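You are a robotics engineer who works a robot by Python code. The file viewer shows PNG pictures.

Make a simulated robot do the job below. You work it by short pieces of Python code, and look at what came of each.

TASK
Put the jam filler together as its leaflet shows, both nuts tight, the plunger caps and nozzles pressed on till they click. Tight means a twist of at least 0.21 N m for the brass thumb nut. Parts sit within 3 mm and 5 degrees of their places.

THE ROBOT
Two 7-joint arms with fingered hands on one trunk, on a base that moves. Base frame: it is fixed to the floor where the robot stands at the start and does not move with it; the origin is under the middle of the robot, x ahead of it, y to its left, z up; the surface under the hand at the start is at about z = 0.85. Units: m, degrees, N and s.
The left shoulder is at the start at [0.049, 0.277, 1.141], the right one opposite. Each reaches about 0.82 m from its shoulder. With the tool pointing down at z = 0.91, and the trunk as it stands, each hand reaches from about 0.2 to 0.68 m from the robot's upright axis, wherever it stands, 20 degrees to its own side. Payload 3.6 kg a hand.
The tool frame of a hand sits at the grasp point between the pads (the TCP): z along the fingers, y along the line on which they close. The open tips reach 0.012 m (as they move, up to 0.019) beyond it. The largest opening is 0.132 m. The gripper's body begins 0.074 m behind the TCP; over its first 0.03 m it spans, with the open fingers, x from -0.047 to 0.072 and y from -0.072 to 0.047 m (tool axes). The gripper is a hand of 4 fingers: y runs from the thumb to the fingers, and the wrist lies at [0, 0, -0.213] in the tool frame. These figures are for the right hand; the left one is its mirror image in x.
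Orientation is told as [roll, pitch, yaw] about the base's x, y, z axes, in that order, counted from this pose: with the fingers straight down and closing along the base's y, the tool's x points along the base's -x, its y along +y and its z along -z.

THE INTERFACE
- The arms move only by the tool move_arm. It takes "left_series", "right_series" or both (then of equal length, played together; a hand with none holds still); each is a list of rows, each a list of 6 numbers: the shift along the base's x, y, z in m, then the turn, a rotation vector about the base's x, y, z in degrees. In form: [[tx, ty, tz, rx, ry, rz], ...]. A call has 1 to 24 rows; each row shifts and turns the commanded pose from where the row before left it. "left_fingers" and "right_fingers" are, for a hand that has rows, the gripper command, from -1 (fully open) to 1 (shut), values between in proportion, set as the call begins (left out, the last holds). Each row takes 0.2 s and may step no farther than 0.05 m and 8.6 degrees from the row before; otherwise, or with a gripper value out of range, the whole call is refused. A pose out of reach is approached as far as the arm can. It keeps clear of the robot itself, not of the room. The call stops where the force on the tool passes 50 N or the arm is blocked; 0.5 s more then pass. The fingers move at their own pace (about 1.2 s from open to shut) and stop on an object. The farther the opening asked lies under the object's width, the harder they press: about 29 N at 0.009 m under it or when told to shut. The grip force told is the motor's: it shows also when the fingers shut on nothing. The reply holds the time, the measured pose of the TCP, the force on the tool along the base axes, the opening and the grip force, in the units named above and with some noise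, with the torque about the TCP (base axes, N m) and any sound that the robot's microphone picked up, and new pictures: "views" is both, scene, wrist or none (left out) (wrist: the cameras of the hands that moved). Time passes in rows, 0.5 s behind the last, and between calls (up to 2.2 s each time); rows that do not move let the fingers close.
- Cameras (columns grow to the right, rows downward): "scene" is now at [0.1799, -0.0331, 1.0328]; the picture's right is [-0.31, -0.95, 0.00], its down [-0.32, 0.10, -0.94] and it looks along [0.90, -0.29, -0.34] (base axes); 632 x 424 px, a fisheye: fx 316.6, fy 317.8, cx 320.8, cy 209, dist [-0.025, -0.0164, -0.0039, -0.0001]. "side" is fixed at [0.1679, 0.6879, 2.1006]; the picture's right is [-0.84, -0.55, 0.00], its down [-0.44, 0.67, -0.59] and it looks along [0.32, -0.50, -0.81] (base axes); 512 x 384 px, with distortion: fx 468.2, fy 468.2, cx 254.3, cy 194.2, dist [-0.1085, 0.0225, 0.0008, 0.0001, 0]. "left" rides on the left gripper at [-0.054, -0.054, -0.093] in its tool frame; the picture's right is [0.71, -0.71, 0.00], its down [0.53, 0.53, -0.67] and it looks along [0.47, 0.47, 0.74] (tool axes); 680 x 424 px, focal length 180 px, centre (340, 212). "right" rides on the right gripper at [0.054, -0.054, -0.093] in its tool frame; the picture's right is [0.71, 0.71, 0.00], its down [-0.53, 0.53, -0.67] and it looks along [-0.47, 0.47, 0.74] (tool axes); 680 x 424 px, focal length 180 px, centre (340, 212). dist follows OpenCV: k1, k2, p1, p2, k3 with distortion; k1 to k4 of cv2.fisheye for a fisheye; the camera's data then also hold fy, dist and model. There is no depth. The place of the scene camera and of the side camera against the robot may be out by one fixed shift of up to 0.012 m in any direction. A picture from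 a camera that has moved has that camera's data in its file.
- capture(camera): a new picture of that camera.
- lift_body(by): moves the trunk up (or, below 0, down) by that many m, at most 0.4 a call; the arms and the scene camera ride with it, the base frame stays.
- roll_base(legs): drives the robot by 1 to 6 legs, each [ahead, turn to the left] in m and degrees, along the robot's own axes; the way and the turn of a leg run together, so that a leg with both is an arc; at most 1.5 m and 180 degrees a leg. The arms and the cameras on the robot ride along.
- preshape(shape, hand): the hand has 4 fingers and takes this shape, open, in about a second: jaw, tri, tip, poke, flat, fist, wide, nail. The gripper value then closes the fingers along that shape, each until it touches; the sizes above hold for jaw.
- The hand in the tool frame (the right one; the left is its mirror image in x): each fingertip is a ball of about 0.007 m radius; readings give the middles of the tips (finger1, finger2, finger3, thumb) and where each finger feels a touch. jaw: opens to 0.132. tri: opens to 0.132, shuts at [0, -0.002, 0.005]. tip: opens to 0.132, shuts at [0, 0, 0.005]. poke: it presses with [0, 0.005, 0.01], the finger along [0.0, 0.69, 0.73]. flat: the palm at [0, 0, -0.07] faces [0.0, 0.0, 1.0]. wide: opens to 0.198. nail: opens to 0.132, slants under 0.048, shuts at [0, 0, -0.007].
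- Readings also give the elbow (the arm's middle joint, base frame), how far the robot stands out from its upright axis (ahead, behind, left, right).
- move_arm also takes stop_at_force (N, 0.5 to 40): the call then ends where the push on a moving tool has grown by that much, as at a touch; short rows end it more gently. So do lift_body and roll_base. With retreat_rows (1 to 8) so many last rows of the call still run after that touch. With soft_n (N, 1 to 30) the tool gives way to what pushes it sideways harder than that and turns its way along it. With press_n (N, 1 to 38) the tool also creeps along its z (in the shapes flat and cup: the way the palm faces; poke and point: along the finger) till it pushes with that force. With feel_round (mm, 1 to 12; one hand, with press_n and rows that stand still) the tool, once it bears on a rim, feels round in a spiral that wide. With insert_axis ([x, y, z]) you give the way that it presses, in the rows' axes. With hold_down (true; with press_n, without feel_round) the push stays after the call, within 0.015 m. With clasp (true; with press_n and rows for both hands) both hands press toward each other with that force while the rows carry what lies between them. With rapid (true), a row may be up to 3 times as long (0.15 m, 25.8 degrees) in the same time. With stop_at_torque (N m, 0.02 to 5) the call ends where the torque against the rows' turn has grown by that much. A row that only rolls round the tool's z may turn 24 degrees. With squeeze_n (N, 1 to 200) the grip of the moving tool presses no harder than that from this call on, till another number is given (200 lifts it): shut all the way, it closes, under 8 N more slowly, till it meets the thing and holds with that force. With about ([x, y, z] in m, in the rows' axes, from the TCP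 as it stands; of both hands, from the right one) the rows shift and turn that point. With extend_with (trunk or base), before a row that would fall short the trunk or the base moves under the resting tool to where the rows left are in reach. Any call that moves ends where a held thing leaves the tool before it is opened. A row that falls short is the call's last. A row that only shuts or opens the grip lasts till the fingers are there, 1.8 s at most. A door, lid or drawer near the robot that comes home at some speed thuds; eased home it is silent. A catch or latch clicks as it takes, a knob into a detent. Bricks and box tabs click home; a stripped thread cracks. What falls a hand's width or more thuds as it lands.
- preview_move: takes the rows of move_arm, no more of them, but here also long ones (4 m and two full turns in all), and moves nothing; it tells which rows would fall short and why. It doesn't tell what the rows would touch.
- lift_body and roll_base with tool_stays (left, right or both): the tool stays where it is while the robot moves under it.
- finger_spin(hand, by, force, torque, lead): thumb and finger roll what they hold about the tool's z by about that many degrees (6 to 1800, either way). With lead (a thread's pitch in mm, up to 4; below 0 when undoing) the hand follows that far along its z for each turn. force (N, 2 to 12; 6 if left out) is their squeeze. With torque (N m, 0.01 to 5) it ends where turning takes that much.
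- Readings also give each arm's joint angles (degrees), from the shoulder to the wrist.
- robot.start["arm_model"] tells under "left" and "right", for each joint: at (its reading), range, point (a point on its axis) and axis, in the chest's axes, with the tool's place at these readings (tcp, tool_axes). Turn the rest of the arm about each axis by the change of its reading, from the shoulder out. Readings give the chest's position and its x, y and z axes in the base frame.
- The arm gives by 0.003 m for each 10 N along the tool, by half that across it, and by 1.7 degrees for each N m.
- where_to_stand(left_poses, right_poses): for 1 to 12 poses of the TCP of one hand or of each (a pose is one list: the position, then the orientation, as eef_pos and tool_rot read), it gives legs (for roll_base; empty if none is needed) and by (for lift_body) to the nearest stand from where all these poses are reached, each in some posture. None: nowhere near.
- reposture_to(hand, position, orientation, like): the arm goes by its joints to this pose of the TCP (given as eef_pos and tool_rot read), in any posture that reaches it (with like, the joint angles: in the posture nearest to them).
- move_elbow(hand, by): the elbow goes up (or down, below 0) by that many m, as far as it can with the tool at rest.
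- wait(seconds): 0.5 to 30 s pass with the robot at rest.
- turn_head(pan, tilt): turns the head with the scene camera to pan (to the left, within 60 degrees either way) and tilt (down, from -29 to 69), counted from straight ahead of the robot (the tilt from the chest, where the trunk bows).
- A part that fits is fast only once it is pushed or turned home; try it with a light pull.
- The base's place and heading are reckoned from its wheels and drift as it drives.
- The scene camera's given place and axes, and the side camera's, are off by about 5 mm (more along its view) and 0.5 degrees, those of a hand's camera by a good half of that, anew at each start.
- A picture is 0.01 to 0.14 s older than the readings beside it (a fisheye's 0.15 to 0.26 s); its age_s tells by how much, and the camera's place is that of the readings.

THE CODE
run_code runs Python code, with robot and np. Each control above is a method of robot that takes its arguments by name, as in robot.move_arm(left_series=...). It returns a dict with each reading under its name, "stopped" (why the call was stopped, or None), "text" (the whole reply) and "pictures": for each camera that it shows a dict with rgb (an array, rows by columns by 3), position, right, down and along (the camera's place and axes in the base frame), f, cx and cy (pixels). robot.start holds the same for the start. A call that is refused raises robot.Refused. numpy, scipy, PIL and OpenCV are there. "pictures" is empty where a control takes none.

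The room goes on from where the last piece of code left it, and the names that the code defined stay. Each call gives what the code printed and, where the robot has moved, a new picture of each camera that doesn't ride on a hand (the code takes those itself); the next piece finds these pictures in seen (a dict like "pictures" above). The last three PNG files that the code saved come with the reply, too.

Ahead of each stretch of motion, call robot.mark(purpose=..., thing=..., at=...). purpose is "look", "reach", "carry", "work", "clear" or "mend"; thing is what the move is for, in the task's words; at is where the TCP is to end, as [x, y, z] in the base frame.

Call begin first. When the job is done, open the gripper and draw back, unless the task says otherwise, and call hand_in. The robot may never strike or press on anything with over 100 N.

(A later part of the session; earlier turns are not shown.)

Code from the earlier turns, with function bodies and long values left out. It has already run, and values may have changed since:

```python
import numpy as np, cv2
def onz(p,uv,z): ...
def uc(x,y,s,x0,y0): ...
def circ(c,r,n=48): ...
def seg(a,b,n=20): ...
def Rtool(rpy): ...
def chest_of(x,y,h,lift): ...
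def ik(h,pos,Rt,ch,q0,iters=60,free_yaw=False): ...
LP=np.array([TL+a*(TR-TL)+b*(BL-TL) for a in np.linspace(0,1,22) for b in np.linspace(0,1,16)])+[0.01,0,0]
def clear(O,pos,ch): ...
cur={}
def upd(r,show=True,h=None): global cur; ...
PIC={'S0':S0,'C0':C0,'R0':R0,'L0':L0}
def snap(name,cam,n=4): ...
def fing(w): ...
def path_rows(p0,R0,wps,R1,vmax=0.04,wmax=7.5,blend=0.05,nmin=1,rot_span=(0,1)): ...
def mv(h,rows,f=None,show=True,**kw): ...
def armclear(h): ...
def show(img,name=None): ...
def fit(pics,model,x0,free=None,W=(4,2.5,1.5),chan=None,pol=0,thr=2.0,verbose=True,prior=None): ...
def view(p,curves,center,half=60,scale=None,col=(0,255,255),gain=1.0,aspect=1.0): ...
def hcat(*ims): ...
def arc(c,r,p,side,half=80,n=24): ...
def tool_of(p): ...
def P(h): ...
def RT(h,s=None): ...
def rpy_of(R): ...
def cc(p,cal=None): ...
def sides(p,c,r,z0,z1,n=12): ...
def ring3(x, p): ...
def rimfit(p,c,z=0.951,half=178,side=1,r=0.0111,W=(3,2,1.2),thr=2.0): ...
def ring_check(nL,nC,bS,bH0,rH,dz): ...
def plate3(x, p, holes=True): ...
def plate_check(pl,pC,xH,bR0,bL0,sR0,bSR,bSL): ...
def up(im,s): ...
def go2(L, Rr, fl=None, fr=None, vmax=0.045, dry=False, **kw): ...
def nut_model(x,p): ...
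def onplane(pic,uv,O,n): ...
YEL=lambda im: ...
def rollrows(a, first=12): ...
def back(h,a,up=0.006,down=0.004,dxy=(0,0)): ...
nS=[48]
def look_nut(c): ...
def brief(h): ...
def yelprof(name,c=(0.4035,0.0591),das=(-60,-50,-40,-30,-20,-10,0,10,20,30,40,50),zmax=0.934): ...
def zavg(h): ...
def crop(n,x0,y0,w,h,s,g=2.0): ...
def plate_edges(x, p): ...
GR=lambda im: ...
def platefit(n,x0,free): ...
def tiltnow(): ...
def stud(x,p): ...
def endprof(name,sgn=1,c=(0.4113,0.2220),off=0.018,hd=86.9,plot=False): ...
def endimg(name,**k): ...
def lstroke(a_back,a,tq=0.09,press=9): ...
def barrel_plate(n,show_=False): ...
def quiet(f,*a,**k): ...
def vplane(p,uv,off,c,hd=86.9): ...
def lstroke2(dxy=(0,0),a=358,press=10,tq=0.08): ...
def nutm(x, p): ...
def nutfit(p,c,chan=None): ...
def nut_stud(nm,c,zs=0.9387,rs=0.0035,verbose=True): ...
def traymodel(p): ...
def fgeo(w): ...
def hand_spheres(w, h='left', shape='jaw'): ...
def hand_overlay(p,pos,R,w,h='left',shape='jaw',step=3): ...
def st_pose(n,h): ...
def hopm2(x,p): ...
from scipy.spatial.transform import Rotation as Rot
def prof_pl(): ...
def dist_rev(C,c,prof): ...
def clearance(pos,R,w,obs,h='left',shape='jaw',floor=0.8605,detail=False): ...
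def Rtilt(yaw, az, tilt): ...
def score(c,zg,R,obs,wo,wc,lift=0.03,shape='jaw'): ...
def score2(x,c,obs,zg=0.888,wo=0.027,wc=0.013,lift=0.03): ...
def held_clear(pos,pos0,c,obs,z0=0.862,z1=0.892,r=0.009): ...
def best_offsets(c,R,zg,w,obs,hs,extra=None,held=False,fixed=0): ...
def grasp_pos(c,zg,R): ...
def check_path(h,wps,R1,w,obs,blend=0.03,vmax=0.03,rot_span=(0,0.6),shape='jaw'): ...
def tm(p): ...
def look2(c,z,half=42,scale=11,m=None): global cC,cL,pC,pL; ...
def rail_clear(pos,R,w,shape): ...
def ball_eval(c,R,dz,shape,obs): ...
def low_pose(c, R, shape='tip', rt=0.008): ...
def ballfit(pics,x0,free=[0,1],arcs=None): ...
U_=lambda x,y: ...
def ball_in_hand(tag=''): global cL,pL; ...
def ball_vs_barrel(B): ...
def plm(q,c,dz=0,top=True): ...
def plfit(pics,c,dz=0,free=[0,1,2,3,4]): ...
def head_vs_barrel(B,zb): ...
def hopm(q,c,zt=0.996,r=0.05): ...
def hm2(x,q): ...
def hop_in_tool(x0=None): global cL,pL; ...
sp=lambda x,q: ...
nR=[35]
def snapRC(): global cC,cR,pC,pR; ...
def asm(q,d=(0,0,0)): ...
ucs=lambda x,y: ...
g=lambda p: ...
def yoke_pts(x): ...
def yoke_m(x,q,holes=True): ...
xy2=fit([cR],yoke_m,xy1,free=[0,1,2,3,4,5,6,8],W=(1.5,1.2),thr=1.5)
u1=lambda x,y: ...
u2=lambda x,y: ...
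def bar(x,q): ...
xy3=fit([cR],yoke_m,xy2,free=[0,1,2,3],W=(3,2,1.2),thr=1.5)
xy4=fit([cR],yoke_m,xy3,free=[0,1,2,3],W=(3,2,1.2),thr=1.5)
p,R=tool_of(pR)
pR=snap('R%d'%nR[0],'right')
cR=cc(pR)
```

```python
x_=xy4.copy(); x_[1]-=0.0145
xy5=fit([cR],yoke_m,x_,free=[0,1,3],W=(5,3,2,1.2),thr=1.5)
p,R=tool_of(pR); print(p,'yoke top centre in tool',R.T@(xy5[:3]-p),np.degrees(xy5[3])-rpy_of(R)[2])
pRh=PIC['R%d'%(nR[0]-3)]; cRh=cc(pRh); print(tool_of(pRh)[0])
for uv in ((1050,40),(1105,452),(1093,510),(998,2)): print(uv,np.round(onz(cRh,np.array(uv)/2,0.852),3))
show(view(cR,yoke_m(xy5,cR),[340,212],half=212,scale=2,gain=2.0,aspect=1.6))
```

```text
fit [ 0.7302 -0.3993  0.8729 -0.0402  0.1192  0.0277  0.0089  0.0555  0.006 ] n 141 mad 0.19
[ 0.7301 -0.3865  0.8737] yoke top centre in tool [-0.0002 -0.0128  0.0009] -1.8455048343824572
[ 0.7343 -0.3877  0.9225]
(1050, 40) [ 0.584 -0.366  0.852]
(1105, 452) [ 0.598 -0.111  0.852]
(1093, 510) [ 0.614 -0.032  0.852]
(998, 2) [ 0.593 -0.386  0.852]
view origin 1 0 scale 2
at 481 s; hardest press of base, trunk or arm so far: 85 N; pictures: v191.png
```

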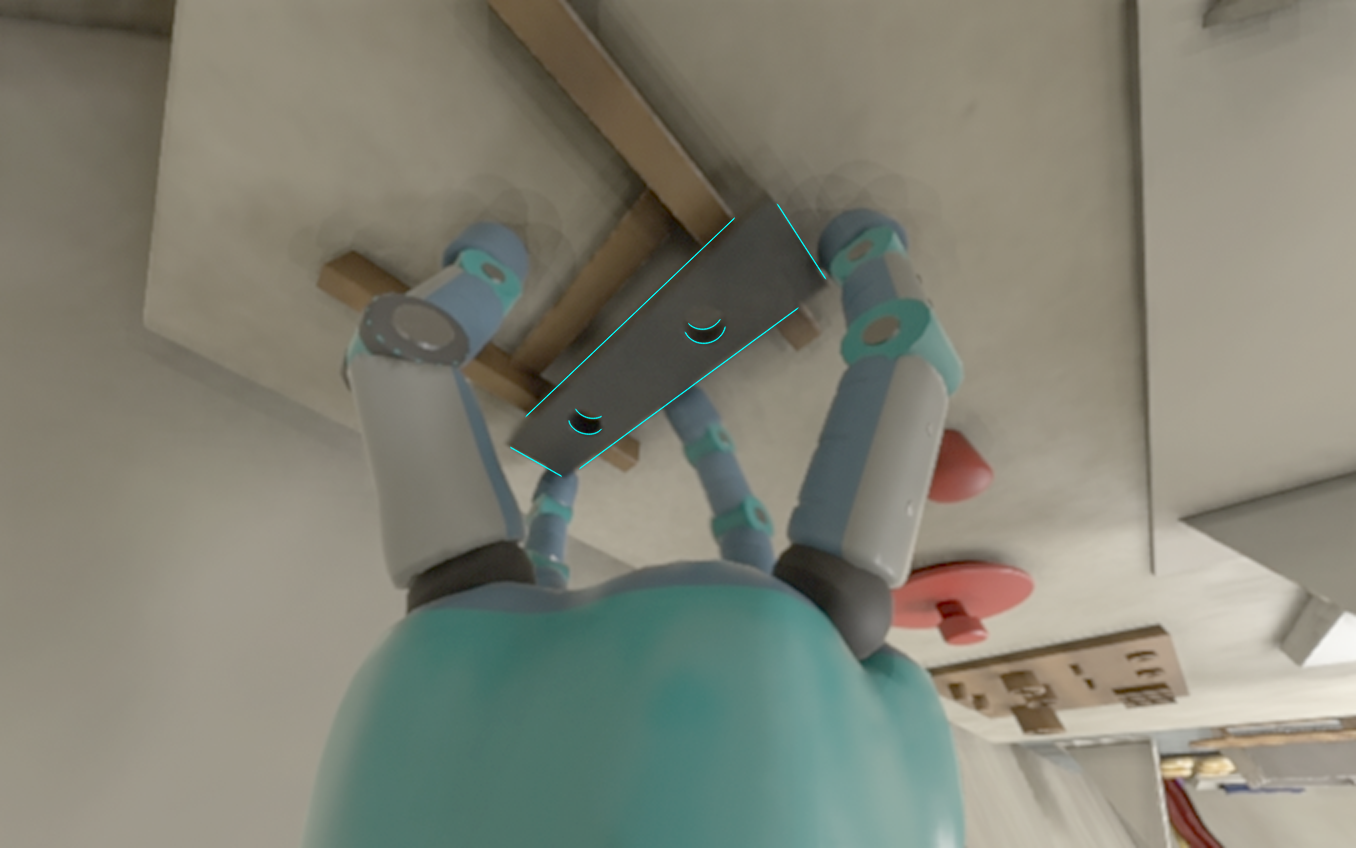

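```python
robot.mark(purpose='mend',thing='yoke',at=[0.7302,-0.3993,0.8737])
upd(robot.preshape(shape='tip',hand='right'),False); brief('right')
mv('right',[[0.0001,-0.0064,0,0.1,0.2,-0.9],[0,-0.0064,0,0.1,0.2,-0.9],[0,0,0],[0,0,0]],f=fing(0.046),show=False); brief('right')
nR[0]+=1; pR=snap('R%d'%nR[0],'right'); cR=cc(pR)
xy6=fit([cR],yoke_m,xy5,free=[0,1,2,3],W=(3,2,1.2),thr=1.5)
p,R=tool_of(pR); o=R.T@(xy6[:3]-p); print(p,'yoke top centre in tool',o,np.degrees(xy6[3])-rpy_of(R)[2])
show(view(cR,yoke_m(xy6,cR),xy6[:3],half=110,scale=4,gain=2.2,aspect=1.4))
```

```text
t 481.6 stop None pos [0.7298, -0.3849, 0.8739] rot [-0.2, -0.4, -0.4] F [0.8, -0.6, 0.3] M [-0.01, 0.0, 0.0] w 0.1308 elbow [0.5335, -0.4236, 1.3026] q7 -70.4 touch None None
t 482.9 stop None pos [0.7308, -0.4002, 0.8737] rot [0.2, 0.1, -2.2] F [-0.6, -0.3, -0.1] M [0.0, 0.03, 0.01] w 0.0689 elbow [0.5293, -0.4245, 1.299] q7 -72.9 touch None None
fit [ 0.7295 -0.4012  0.8766 -0.081   0.1192  0.0277  0.0089  0.0555  0.006 ] n 102 mad 0.26
[ 0.7313 -0.3989  0.873 ] yoke top centre in tool [ 0.0016 -0.0024 -0.0037] -2.479652607446332
view origin 179 90 scale 4
at 483 s; hardest press of base, trunk or arm so far: 85 N; pictures: scene, side, v192.png
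```

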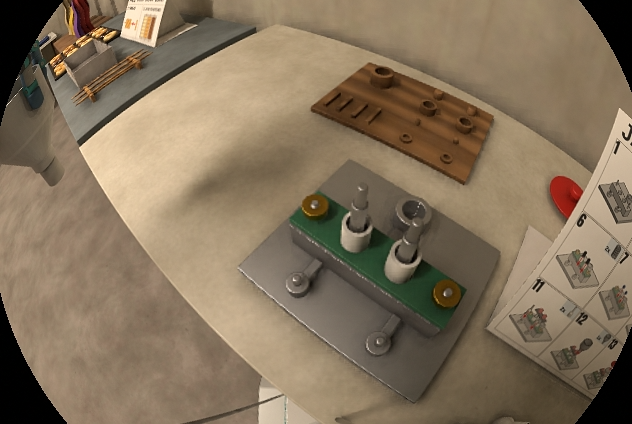

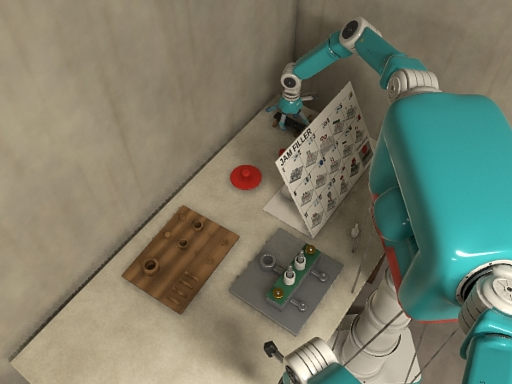

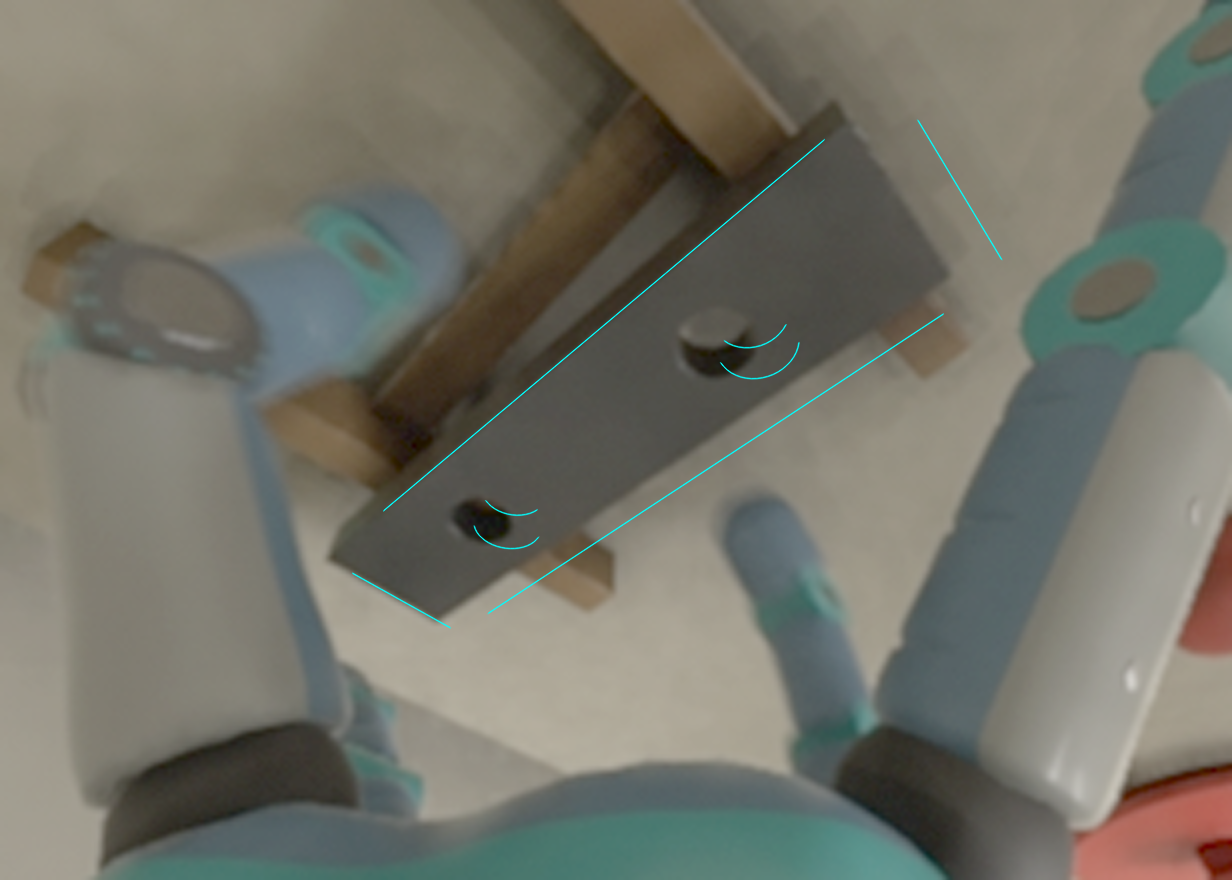

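```python
nR[0]+=1; pR=snap('R%d'%nR[0],'right'); cR=cc(pR)
u3=lambda x,y:uc(x,y,4,179,90)
K=np.array([onz(cR,u3(*uv),0.8725) for uv in ((848,118),(948,273),(437,622),(330,558))]); print(K)
a_=(K[2]+K[3]-K[0]-K[1]); x_=xy5.copy(); x_[:3]=K.mean(0); x_[3]=np.arctan2(a_[1],a_[0])
xy6=fit([cR],yoke_m,x_,free=[0,1,2,3],W=(3,2,1.2),thr=1.5)
p,R=tool_of(pR); o=R.T@(xy6[:3]-p); print(p,'yoke top centre in tool',o,np.degrees(xy6[3])-rpy_of(R)[2])
show(view(cR,yoke_m(xy6,cR),xy6[:3],half=110,scale=4,gain=2.2,aspect=1.4))
```

```text
[[ 0.6748 -0.4125  0.8725]
 [ 0.6772 -0.3855  0.8725]
 [ 0.7954 -0.395   0.8725]
 [ 0.7921 -0.4214  0.8725]]
fit [ 0.735  -0.4036  0.8723 -0.0836  0.1192  0.0277  0.0089  0.0555  0.006 ] n 148 mad 0.19
[ 0.7313 -0.3988  0.873 ] yoke top centre in tool [-0.0039 -0.0046  0.0007] -2.6283630439327674
view origin 171 89 scale 4
at 483 s; hardest press of base, trunk or arm so far: 85 N; pictures: v193.png
```

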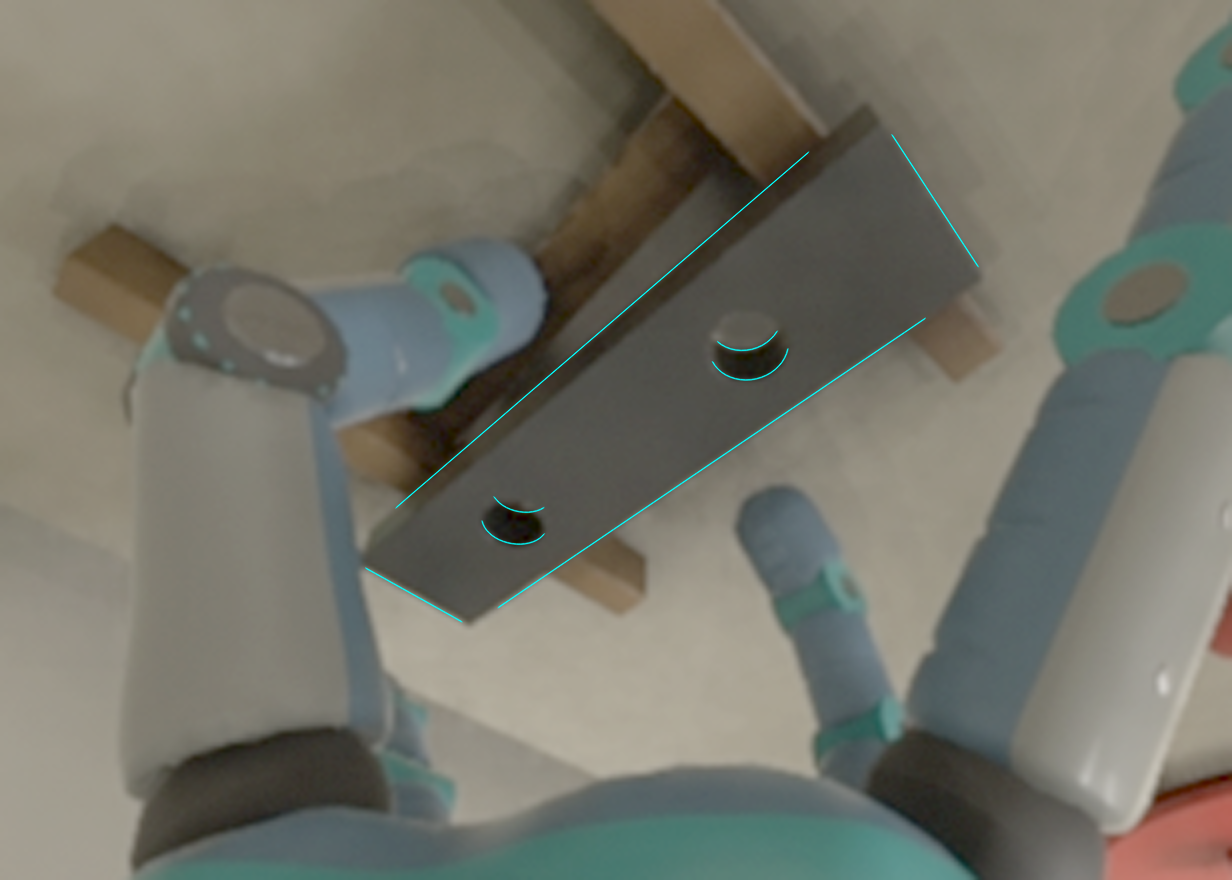

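```python
mv('right',[[0.0037,-0.0048,0.0003,0,0,-2.6],[0,0,0]],show=False); brief('right')
nR[0]+=1; pR=snap('R%d'%nR[0],'right'); cR=cc(pR)
xy7=fit([cR],yoke_m,xy6,free=[0,1,2,3],W=(3,2,1.2),thr=1.5)
p,R=tool_of(pR); o=R.T@(xy7[:3]-p); print(p,'yoke top centre in tool',o,np.degrees(xy7[3])-rpy_of(R)[2])
show(view(cR,yoke_m(xy7,cR),xy7[:3],half=110,scale=4,gain=2.2,aspect=1.4))
```

```text
t 484.3 stop None pos [0.7355, -0.4044, 0.8734] rot [0.1, 0.0, -4.8] F [0.1, 0.1, 0.3] M [0.0, -0.01, 0.01] w 0.0456 elbow [0.5314, -0.421, 1.2946] q7 -72.4 touch None None
fit [ 0.7348 -0.4036  0.8731 -0.0848  0.1192  0.0277  0.0089  0.0555  0.006 ] n 147 mad 0.18
[ 0.7354 -0.4039  0.8734] yoke top centre in tool [0.0007 0.0002 0.0003] -0.008166074179968952
view origin 181 89 scale 4
at 484 s; hardest press of base, trunk or arm so far: 85 N; pictures: scene, side, v194.png
```

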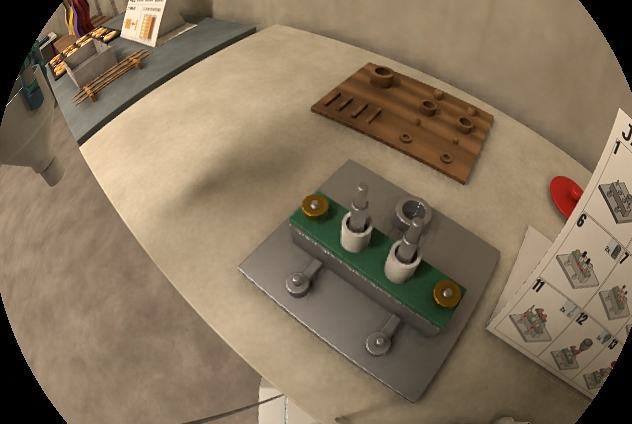

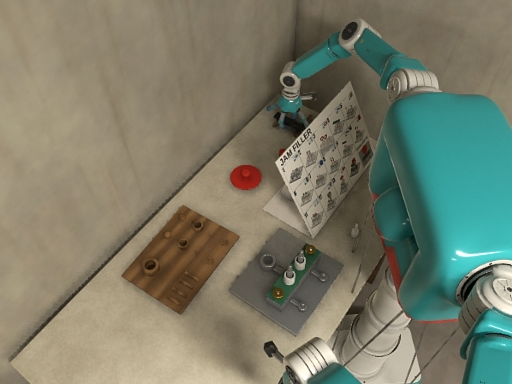

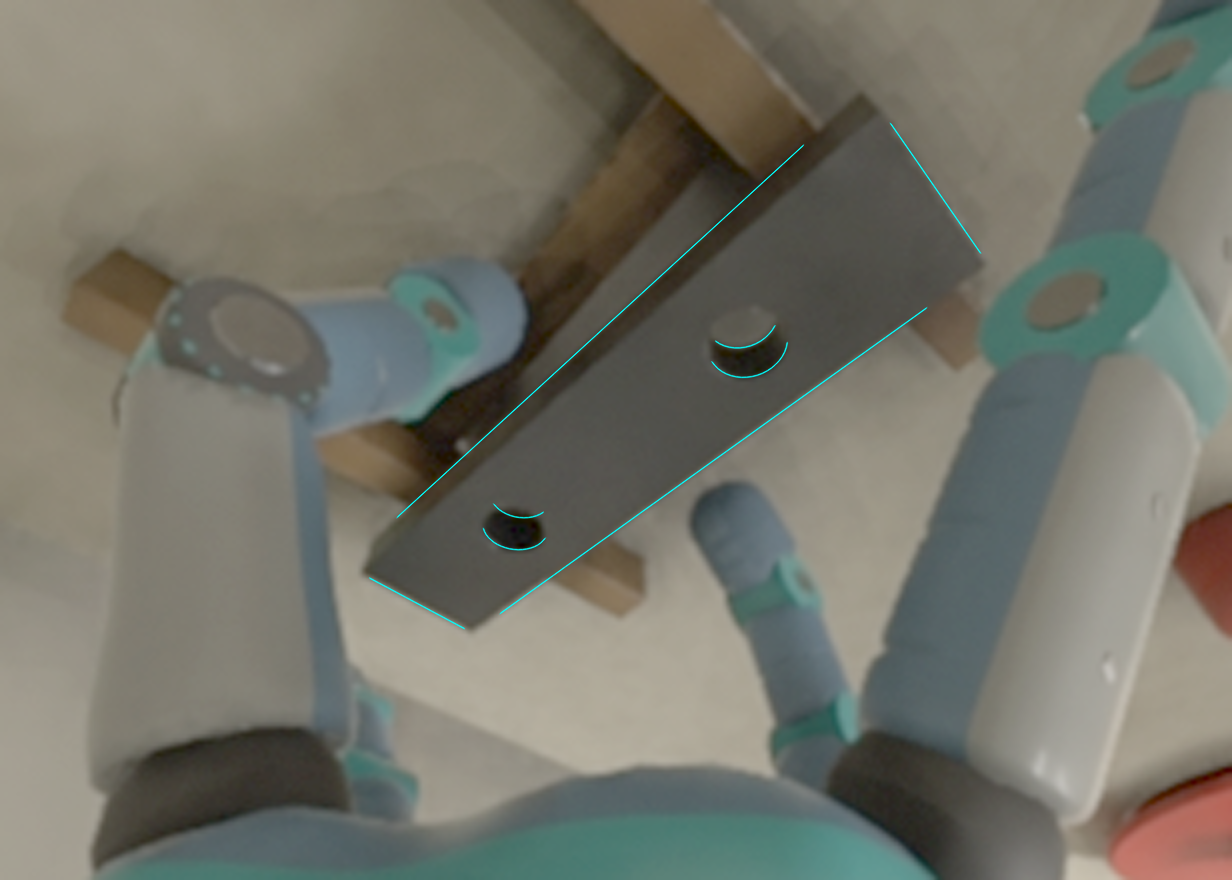

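```python
def yoke6(x,q,p,R,holes=True):
    Ry=R@Rot.from_rotvec(x[3:6]).as_matrix(); c=p+R@x[:3]; a,b,n=Ry[:,0],Ry[:,1],Ry[:,2]; L,W_,T,hs,hr=0.1192,0.0277,0.0086,0.0555,0.006; cam=np.array(q['position']); out=[]
    for u,v,l,w,k in ((a,b,L,W_,12),(b,a,W_,L,36)):
        for s in (1,-1):
            e=c+s*u*l/2; z=n*T if np.dot(cam-e,s*u)>0 else 0*n
            out.append(seg(e-v*w*0.44+z,e+v*w*0.44+z,k))
    if holes:
        for s in (1,-1): out+=[arc(c+s*a*hs/2,hr,q,-1,75,20)]
    return out
def yoke_in_hand(x0,showit=True):
    global pR,cR
    nR[0]+=1; pR=snap('R%d'%nR[0],'right'); cR=cc(pR); p,R=tool_of(pR)
    x=fit([cR],lambda x,q:yoke6(x,q,p,R),x0,free=[0,1,2,4,5],W=(3,2,1.2),thr=1.5,verbose=False)
    print('yoke top centre in tool',np.round(x[:3],4),'rot deg',np.round(np.degrees(x[3:]),2))
    if showit: show(view(cR,yoke6(x,cR,p,R),p,half=110,scale=4,gain=2.2,aspect=1.4))
    return x
mv('right',[[-0.0004,0,0.0007]]+[[0,0,0]]*3,f=1.0,show=False,squeeze_n=14); brief('right'); print(cur['right_fingertips'],cur['right_grip_force'])
yh=yoke_in_hand([0,0,0.0012,0,0,0],False)
tch=cur.get('right_touch')
if tch and tch[1] and tch[3]:
    robot.mark(purpose='carry',thing='yoke',at=[0.401,0.141,0.99])
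    mv('right',[[0,0,0.004],[0,0,0.008]],show=False); brief('right')
    yh=yoke_in_hand(yh)
```

```text
t 486.6 stop None pos [0.7351, -0.4049, 0.8739] rot [0.1, 0.0, -4.8] F [-0.5, -0.3, -0.1] M [-0.03, 0.0, 0.01] w 0.0244 elbow [0.5317, -0.4196, 1.2952] q7 -72.3 touch [None, [-0.0005, 0.0138, 0.0054], None, [-0.0003, -0.0142, 0.0055]] None
[[0.0833, -0.0001, -0.0004], [-0.0002, 0.0177, 0.0051], [-0.081, 0.0001, 0.0012], [-0.0001, -0.017, 0.0044]] 14.3
yoke top centre in tool [ 0.0002  0.0008 -0.0002] rot deg [ 0.    0.01 -0.14]
t 487.5 stop None pos [0.733, -0.4053, 0.8873] rot [0.1, 0.0, -4.8] F [0.5, -0.3, 0.4] M [0.0, -0.02, -0.02] w 0.0244 elbow [0.5343, -0.4273, 1.3093] q7 -71.1 touch [None, [0.0, 0.0145, 0.005], None, [0.0001, -0.0145, 0.0054]] None
yoke top centre in tool [ 0.0002  0.0008 -0.0001] rot deg [ 0.   -0.01 -0.12]
view origin 180 90 scale 4
at 487 s; hardest press of base, trunk or arm so far: 85 N; pictures: scene, side, v195.png
```

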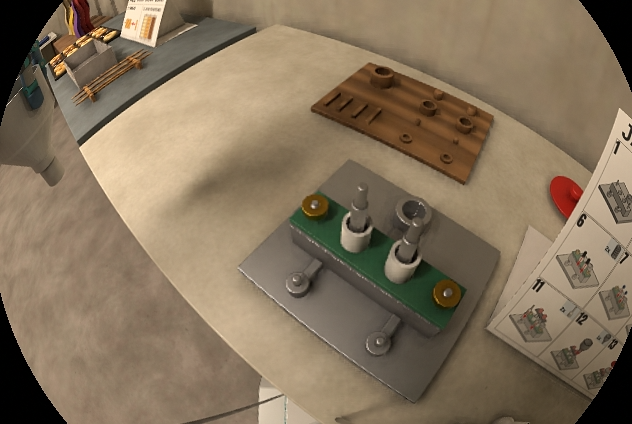

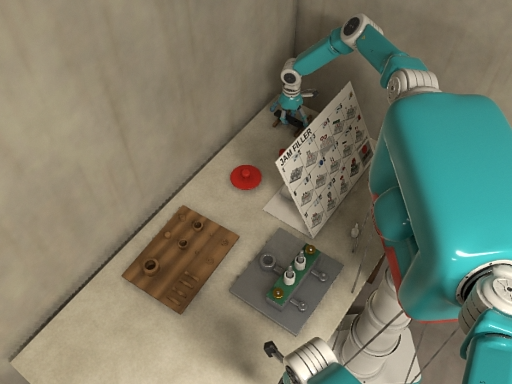

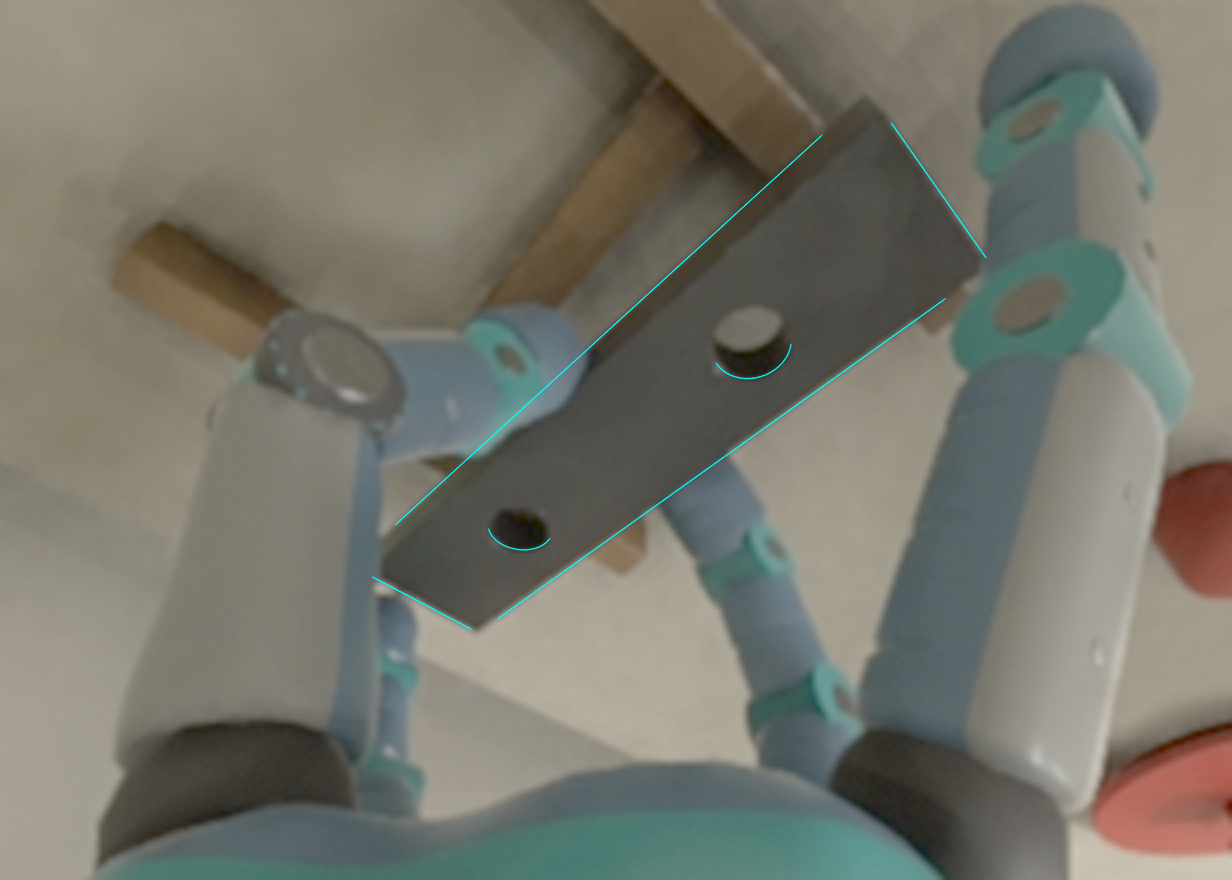

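```python
p0=P('right'); tgt=np.array([0.401,0.141,1.053])
wps=[[p0[0],p0[1]+0.005,0.97],[0.735,-0.25,1.07],[0.72,0.09,1.085],[0.50,0.141,1.075],tgt]
rows=path_rows(p0,RT('right'),wps,Rtool([0,0,87]),0.042,8.2,0.07,1,(0.1,0.8))
print(len(rows),robot.preview_move(right_series=rows[:24])['text'])
def path_eval(h,rows,w=0.03,shape='tip',step=2):
    p=P(h); R=RT(h); st=(*cur['robot x, y, heading'],cur['chest position'][2]-1.12); ch=chest_of(*st); q=np.array(cur[h+'_joint angles'],float); S,lab=hand_spheres(w,h,shape); out=[]
    for i,r_ in enumerate(rows):
        p=p+np.array(r_[:3]); R=Rot.from_rotvec(np.radians(r_[3:])).as_matrix()@R
        q,err,O=ik(h,p,R,ch,q); C=S[::3,:3]@R.T+p; dh=(np.linalg.norm(C[:,None]-LP[None],axis=2).min(1)-S[::3,3]).min()
        out.append((i,*np.round(p,3),round(err,4),*np.round(clear(O,p,ch),3),round(dh,3),round(q[6])))
    for o in out[::step]+[out[-1]]: print([float(v) for v in o])
path_eval('right',rows)
```

```text
24 every row is in reach
right fingertips at the last pose, as now bent (base frame): [[0.397, 0.066, 1.048], [0.383, 0.142, 1.047], [0.405, 0.217, 1.048], [0.418, 0.14, 1.047]]
[0.0, 0.734, -0.404, 0.901, 0.0, 0.058, 0.339, 0.188, 0.116, -70.0]
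[2.0, 0.734, -0.384, 0.965, 0.0, 0.098, 0.345, 0.172, 0.118, -62.0]
[4.0, 0.735, -0.325, 1.02, 0.0, 0.116, 0.345, 0.176, 0.103, -60.0]
[6.0, 0.734, -0.253, 1.059, 0.0, 0.112, 0.336, 0.19, 0.083, -60.0]
[8.0, 0.732, -0.173, 1.073, 0.0, 0.106, 0.312, 0.224, 0.077, -60.0]
[10.0, 0.728, -0.092, 1.077, 0.0, 0.099, 0.292, 0.28, 0.079, -62.0]
[12.0, 0.724, -0.01, 1.081, 0.0, 0.094, 0.277, 0.348, 0.084, -68.0]
[14.0, 0.709, 0.069, 1.083, 0.0, 0.112, 0.259, 0.418, 0.082, -74.0]
[16.0, 0.641, 0.108, 1.081, 0.0, 0.103, 0.236, 0.429, 0.057, -72.0]
[18.0, 0.561, 0.127, 1.078, 0.0, 0.111, 0.205, 0.429, 0.053, -65.0]
[20.0, 0.481, 0.139, 1.069, 0.0, 0.145, 0.149, 0.429, 0.092, -49.0]
[22.0, 0.414, 0.141, 1.056, 0.0, 0.166, 0.085, 0.43, 0.133, -36.0]
[23.0, 0.401, 0.141, 1.053, 0.0, 0.167, 0.072, 0.43, 0.142, -34.0]
at 487 s; hardest press of base, trunk or arm so far: 85 N; pictures: scene, side
```

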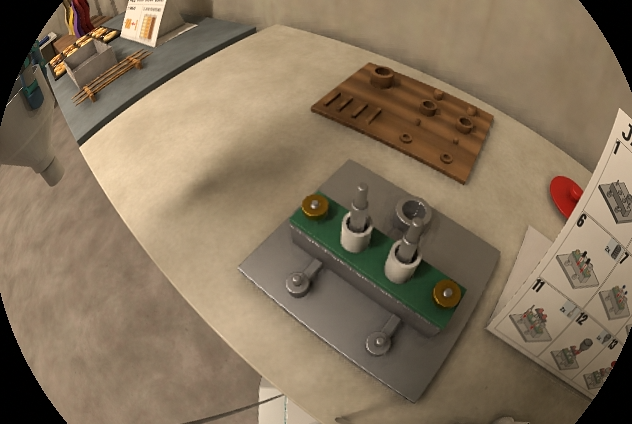

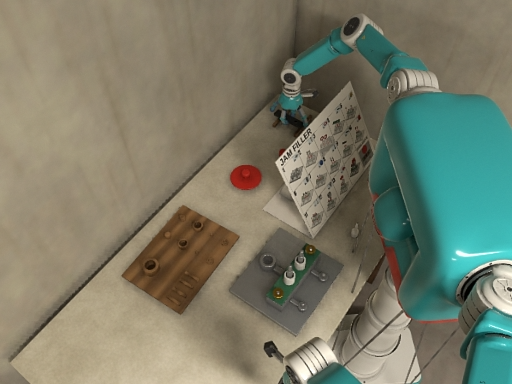

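```python
mv('right',rows,show=False); brief('right'); print(armclear('right'))
yh=yoke_in_hand(yh,False); nS[0]+=1; pC=snap('C%d'%nS[0],'scene'); cC=cc(pC)
BRb=np.array([0.3995,0.1135]); BLb=np.array([0.402,0.169])
def plm2(q,c):
    return sides(q,c,0.0074,0.953,0.980,8)+sides(q,c,0.0045,0.985,1.002,6)+[circ([c[0],c[1],1.0045],0.0045,20),circ([c[0],c[1],0.951],0.011,30)]
show(hcat(view(cR,plm2(cR,BRb)+plm2(cR,BLb),[0.401,0.141,1.0],half=75,scale=6,gain=1.8),view(cC,plm2(cC,BRb+[-0.0015,-0.0015])+plm2(cC,BLb+[-0.0025,-0.0015]),[0.401,0.141,1.0],half=75,scale=6,gain=1.8)))
```

```text
t 492.8 stop None pos [0.4017, 0.1409, 1.0521] rot [0.3, -0.1, 87.1] F [0.2, -0.5, 0.0] M [-0.01, 0.03, 0.0] w 0.0243 elbow [0.5868, -0.0845, 1.2503] q7 -42.1 touch [None, [0.0005, 0.014, 0.0047], None, [-0.0006, -0.0137, 0.0047]] None
[0.077 0.075 0.42 ]
yoke top centre in tool [-0.0002  0.0009 -0.    ] rot deg [ 0.    0.2  -0.24]
view origin 260 88 scale 6
view origin 314 130 scale 6
at 493 s; hardest press of base, trunk or arm so far: 85 N; pictures: scene, side, v196.png
```

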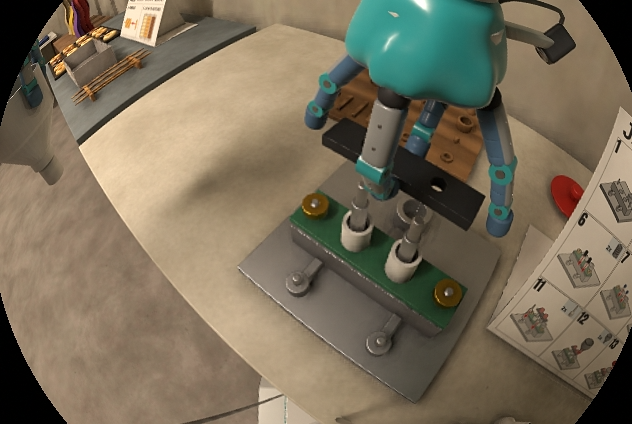

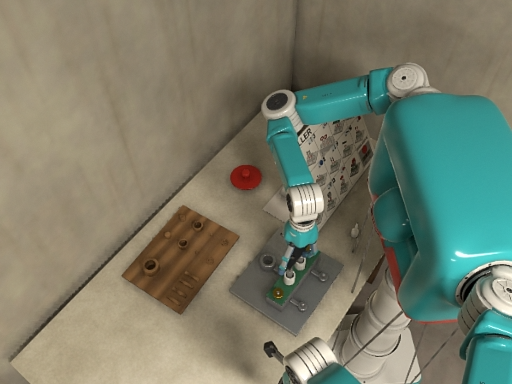

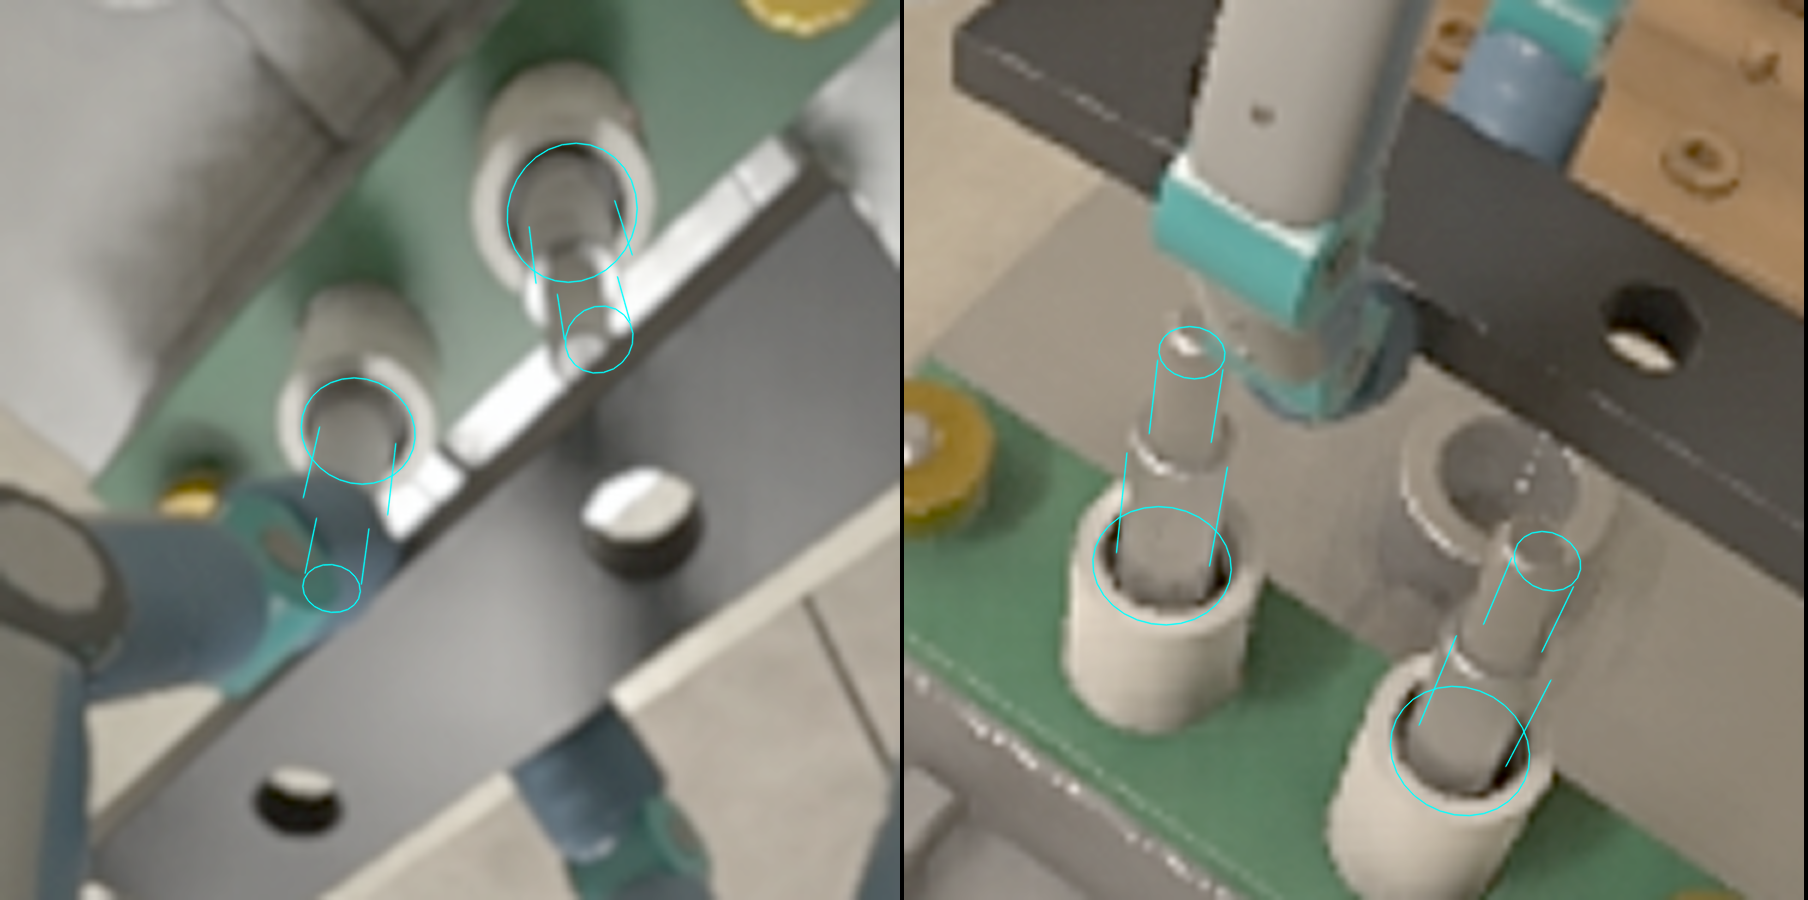

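```python
def mouth(q,c,half=100): 
    mm=lambda x,q:[arc([x[0],x[1],0.951],0.0111,q,1,half,30)]+sides(q,x[:2],0.015,0.922,0.946,8)+[arc([x[0],x[1],0.918],0.015,q,1,70,20)]
    return fit([q],mm,c,verbose=False,W=(4,2.5,1.5,1.2)),mm
def plung(q,m,t,zt=1.0045):
    # axis pivots about z=0.93 inside the bore; t = lean at the pin top
    C=lambda z:np.r_[m+np.array(t)*(z-0.93)/(zt-0.93),z]; out=[]
    d=np.array(q['position'])[:2]-m; d/=np.linalg.norm(d); n=np.array([-d[1],d[0],0])
    for s in (1,-1): out+=[seg(C(0.957)+s*n*0.0074,C(0.979)+s*n*0.0074,8),seg(C(0.985)+s*n*0.0045,C(zt-0.003)+s*n*0.0045,8)]
    out+=[arc(C(zt-0.001),0.0043,q,-1,70,10),arc(C(0.981),0.0072,q,1,60,10)]
    return out
names=[k for k in PIC]; print(names[-22:])
VW={}
for k,ref in (('C105',((0.4085,0.1128),(0.4113,0.1679))),('R35',((0.4065,0.114),(0.409,0.169))),('C106',((0.3978,0.1122),(0.3992,0.1673))),('C107',((0.3978,0.1122),(0.3992,0.1673)))):
    if k in PIC:
        q=cc(PIC[k]); VW[k]=(q,[mouth(q,np.array(c))[0] for c in ref]); print(k,PIC[k]['state']['clock'],VW[k][1])
mR=mouth(cR,BRb+[0.001,0])[0]; mL=mouth(cR,BLb)[0]; VW['now']=(cR,[mR,mL]); print(mR,mL)
ims=[view(q,mouth(q,m[0])[1](m[0],q)+mouth(q,m[1])[1](m[1],q)+plung(q,m[0],[0,0])+plung(q,m[1],[0,0]),[*((m[0]+m[1])/2),0.972],half=55,scale=8,gain=1.6) for k,(q,m) in VW.items()]
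show(hcat(*ims[:2])); show(hcat(*ims[-2:]))
```

```text
['L96', 'C105', 'L97', 'C106', 'L98', 'C107', 'L99', 'R36', 'C108', 'L100', 'R37', 'R38', 'R39', 'R40', 'R41', 'R42', 'R43', 'R44', 'R45', 'R46', 'R47', 'C109']
C105 449.1 [array([0.4092, 0.1131]), array([0.4111, 0.1679])]
R35 445.9 [array([0.4049, 0.115 ]), array([0.407 , 0.1703])]
C106 452.4 [array([0.3929, 0.1147]), array([0.3972, 0.1668])]
C107 456.6 [array([0.3928, 0.1144]), array([0.398, 0.167])]
[0.4007 0.1141] [0.4025 0.1688]
view origin 170 189 scale 8
view origin 514 135 scale 8
view origin 178 202 scale 8
view origin 178 202 scale 8
view origin 279 95 scale 8
at 493 s; hardest press of base, trunk or arm so far: 85 N; pictures: v197.png, v198.png
```

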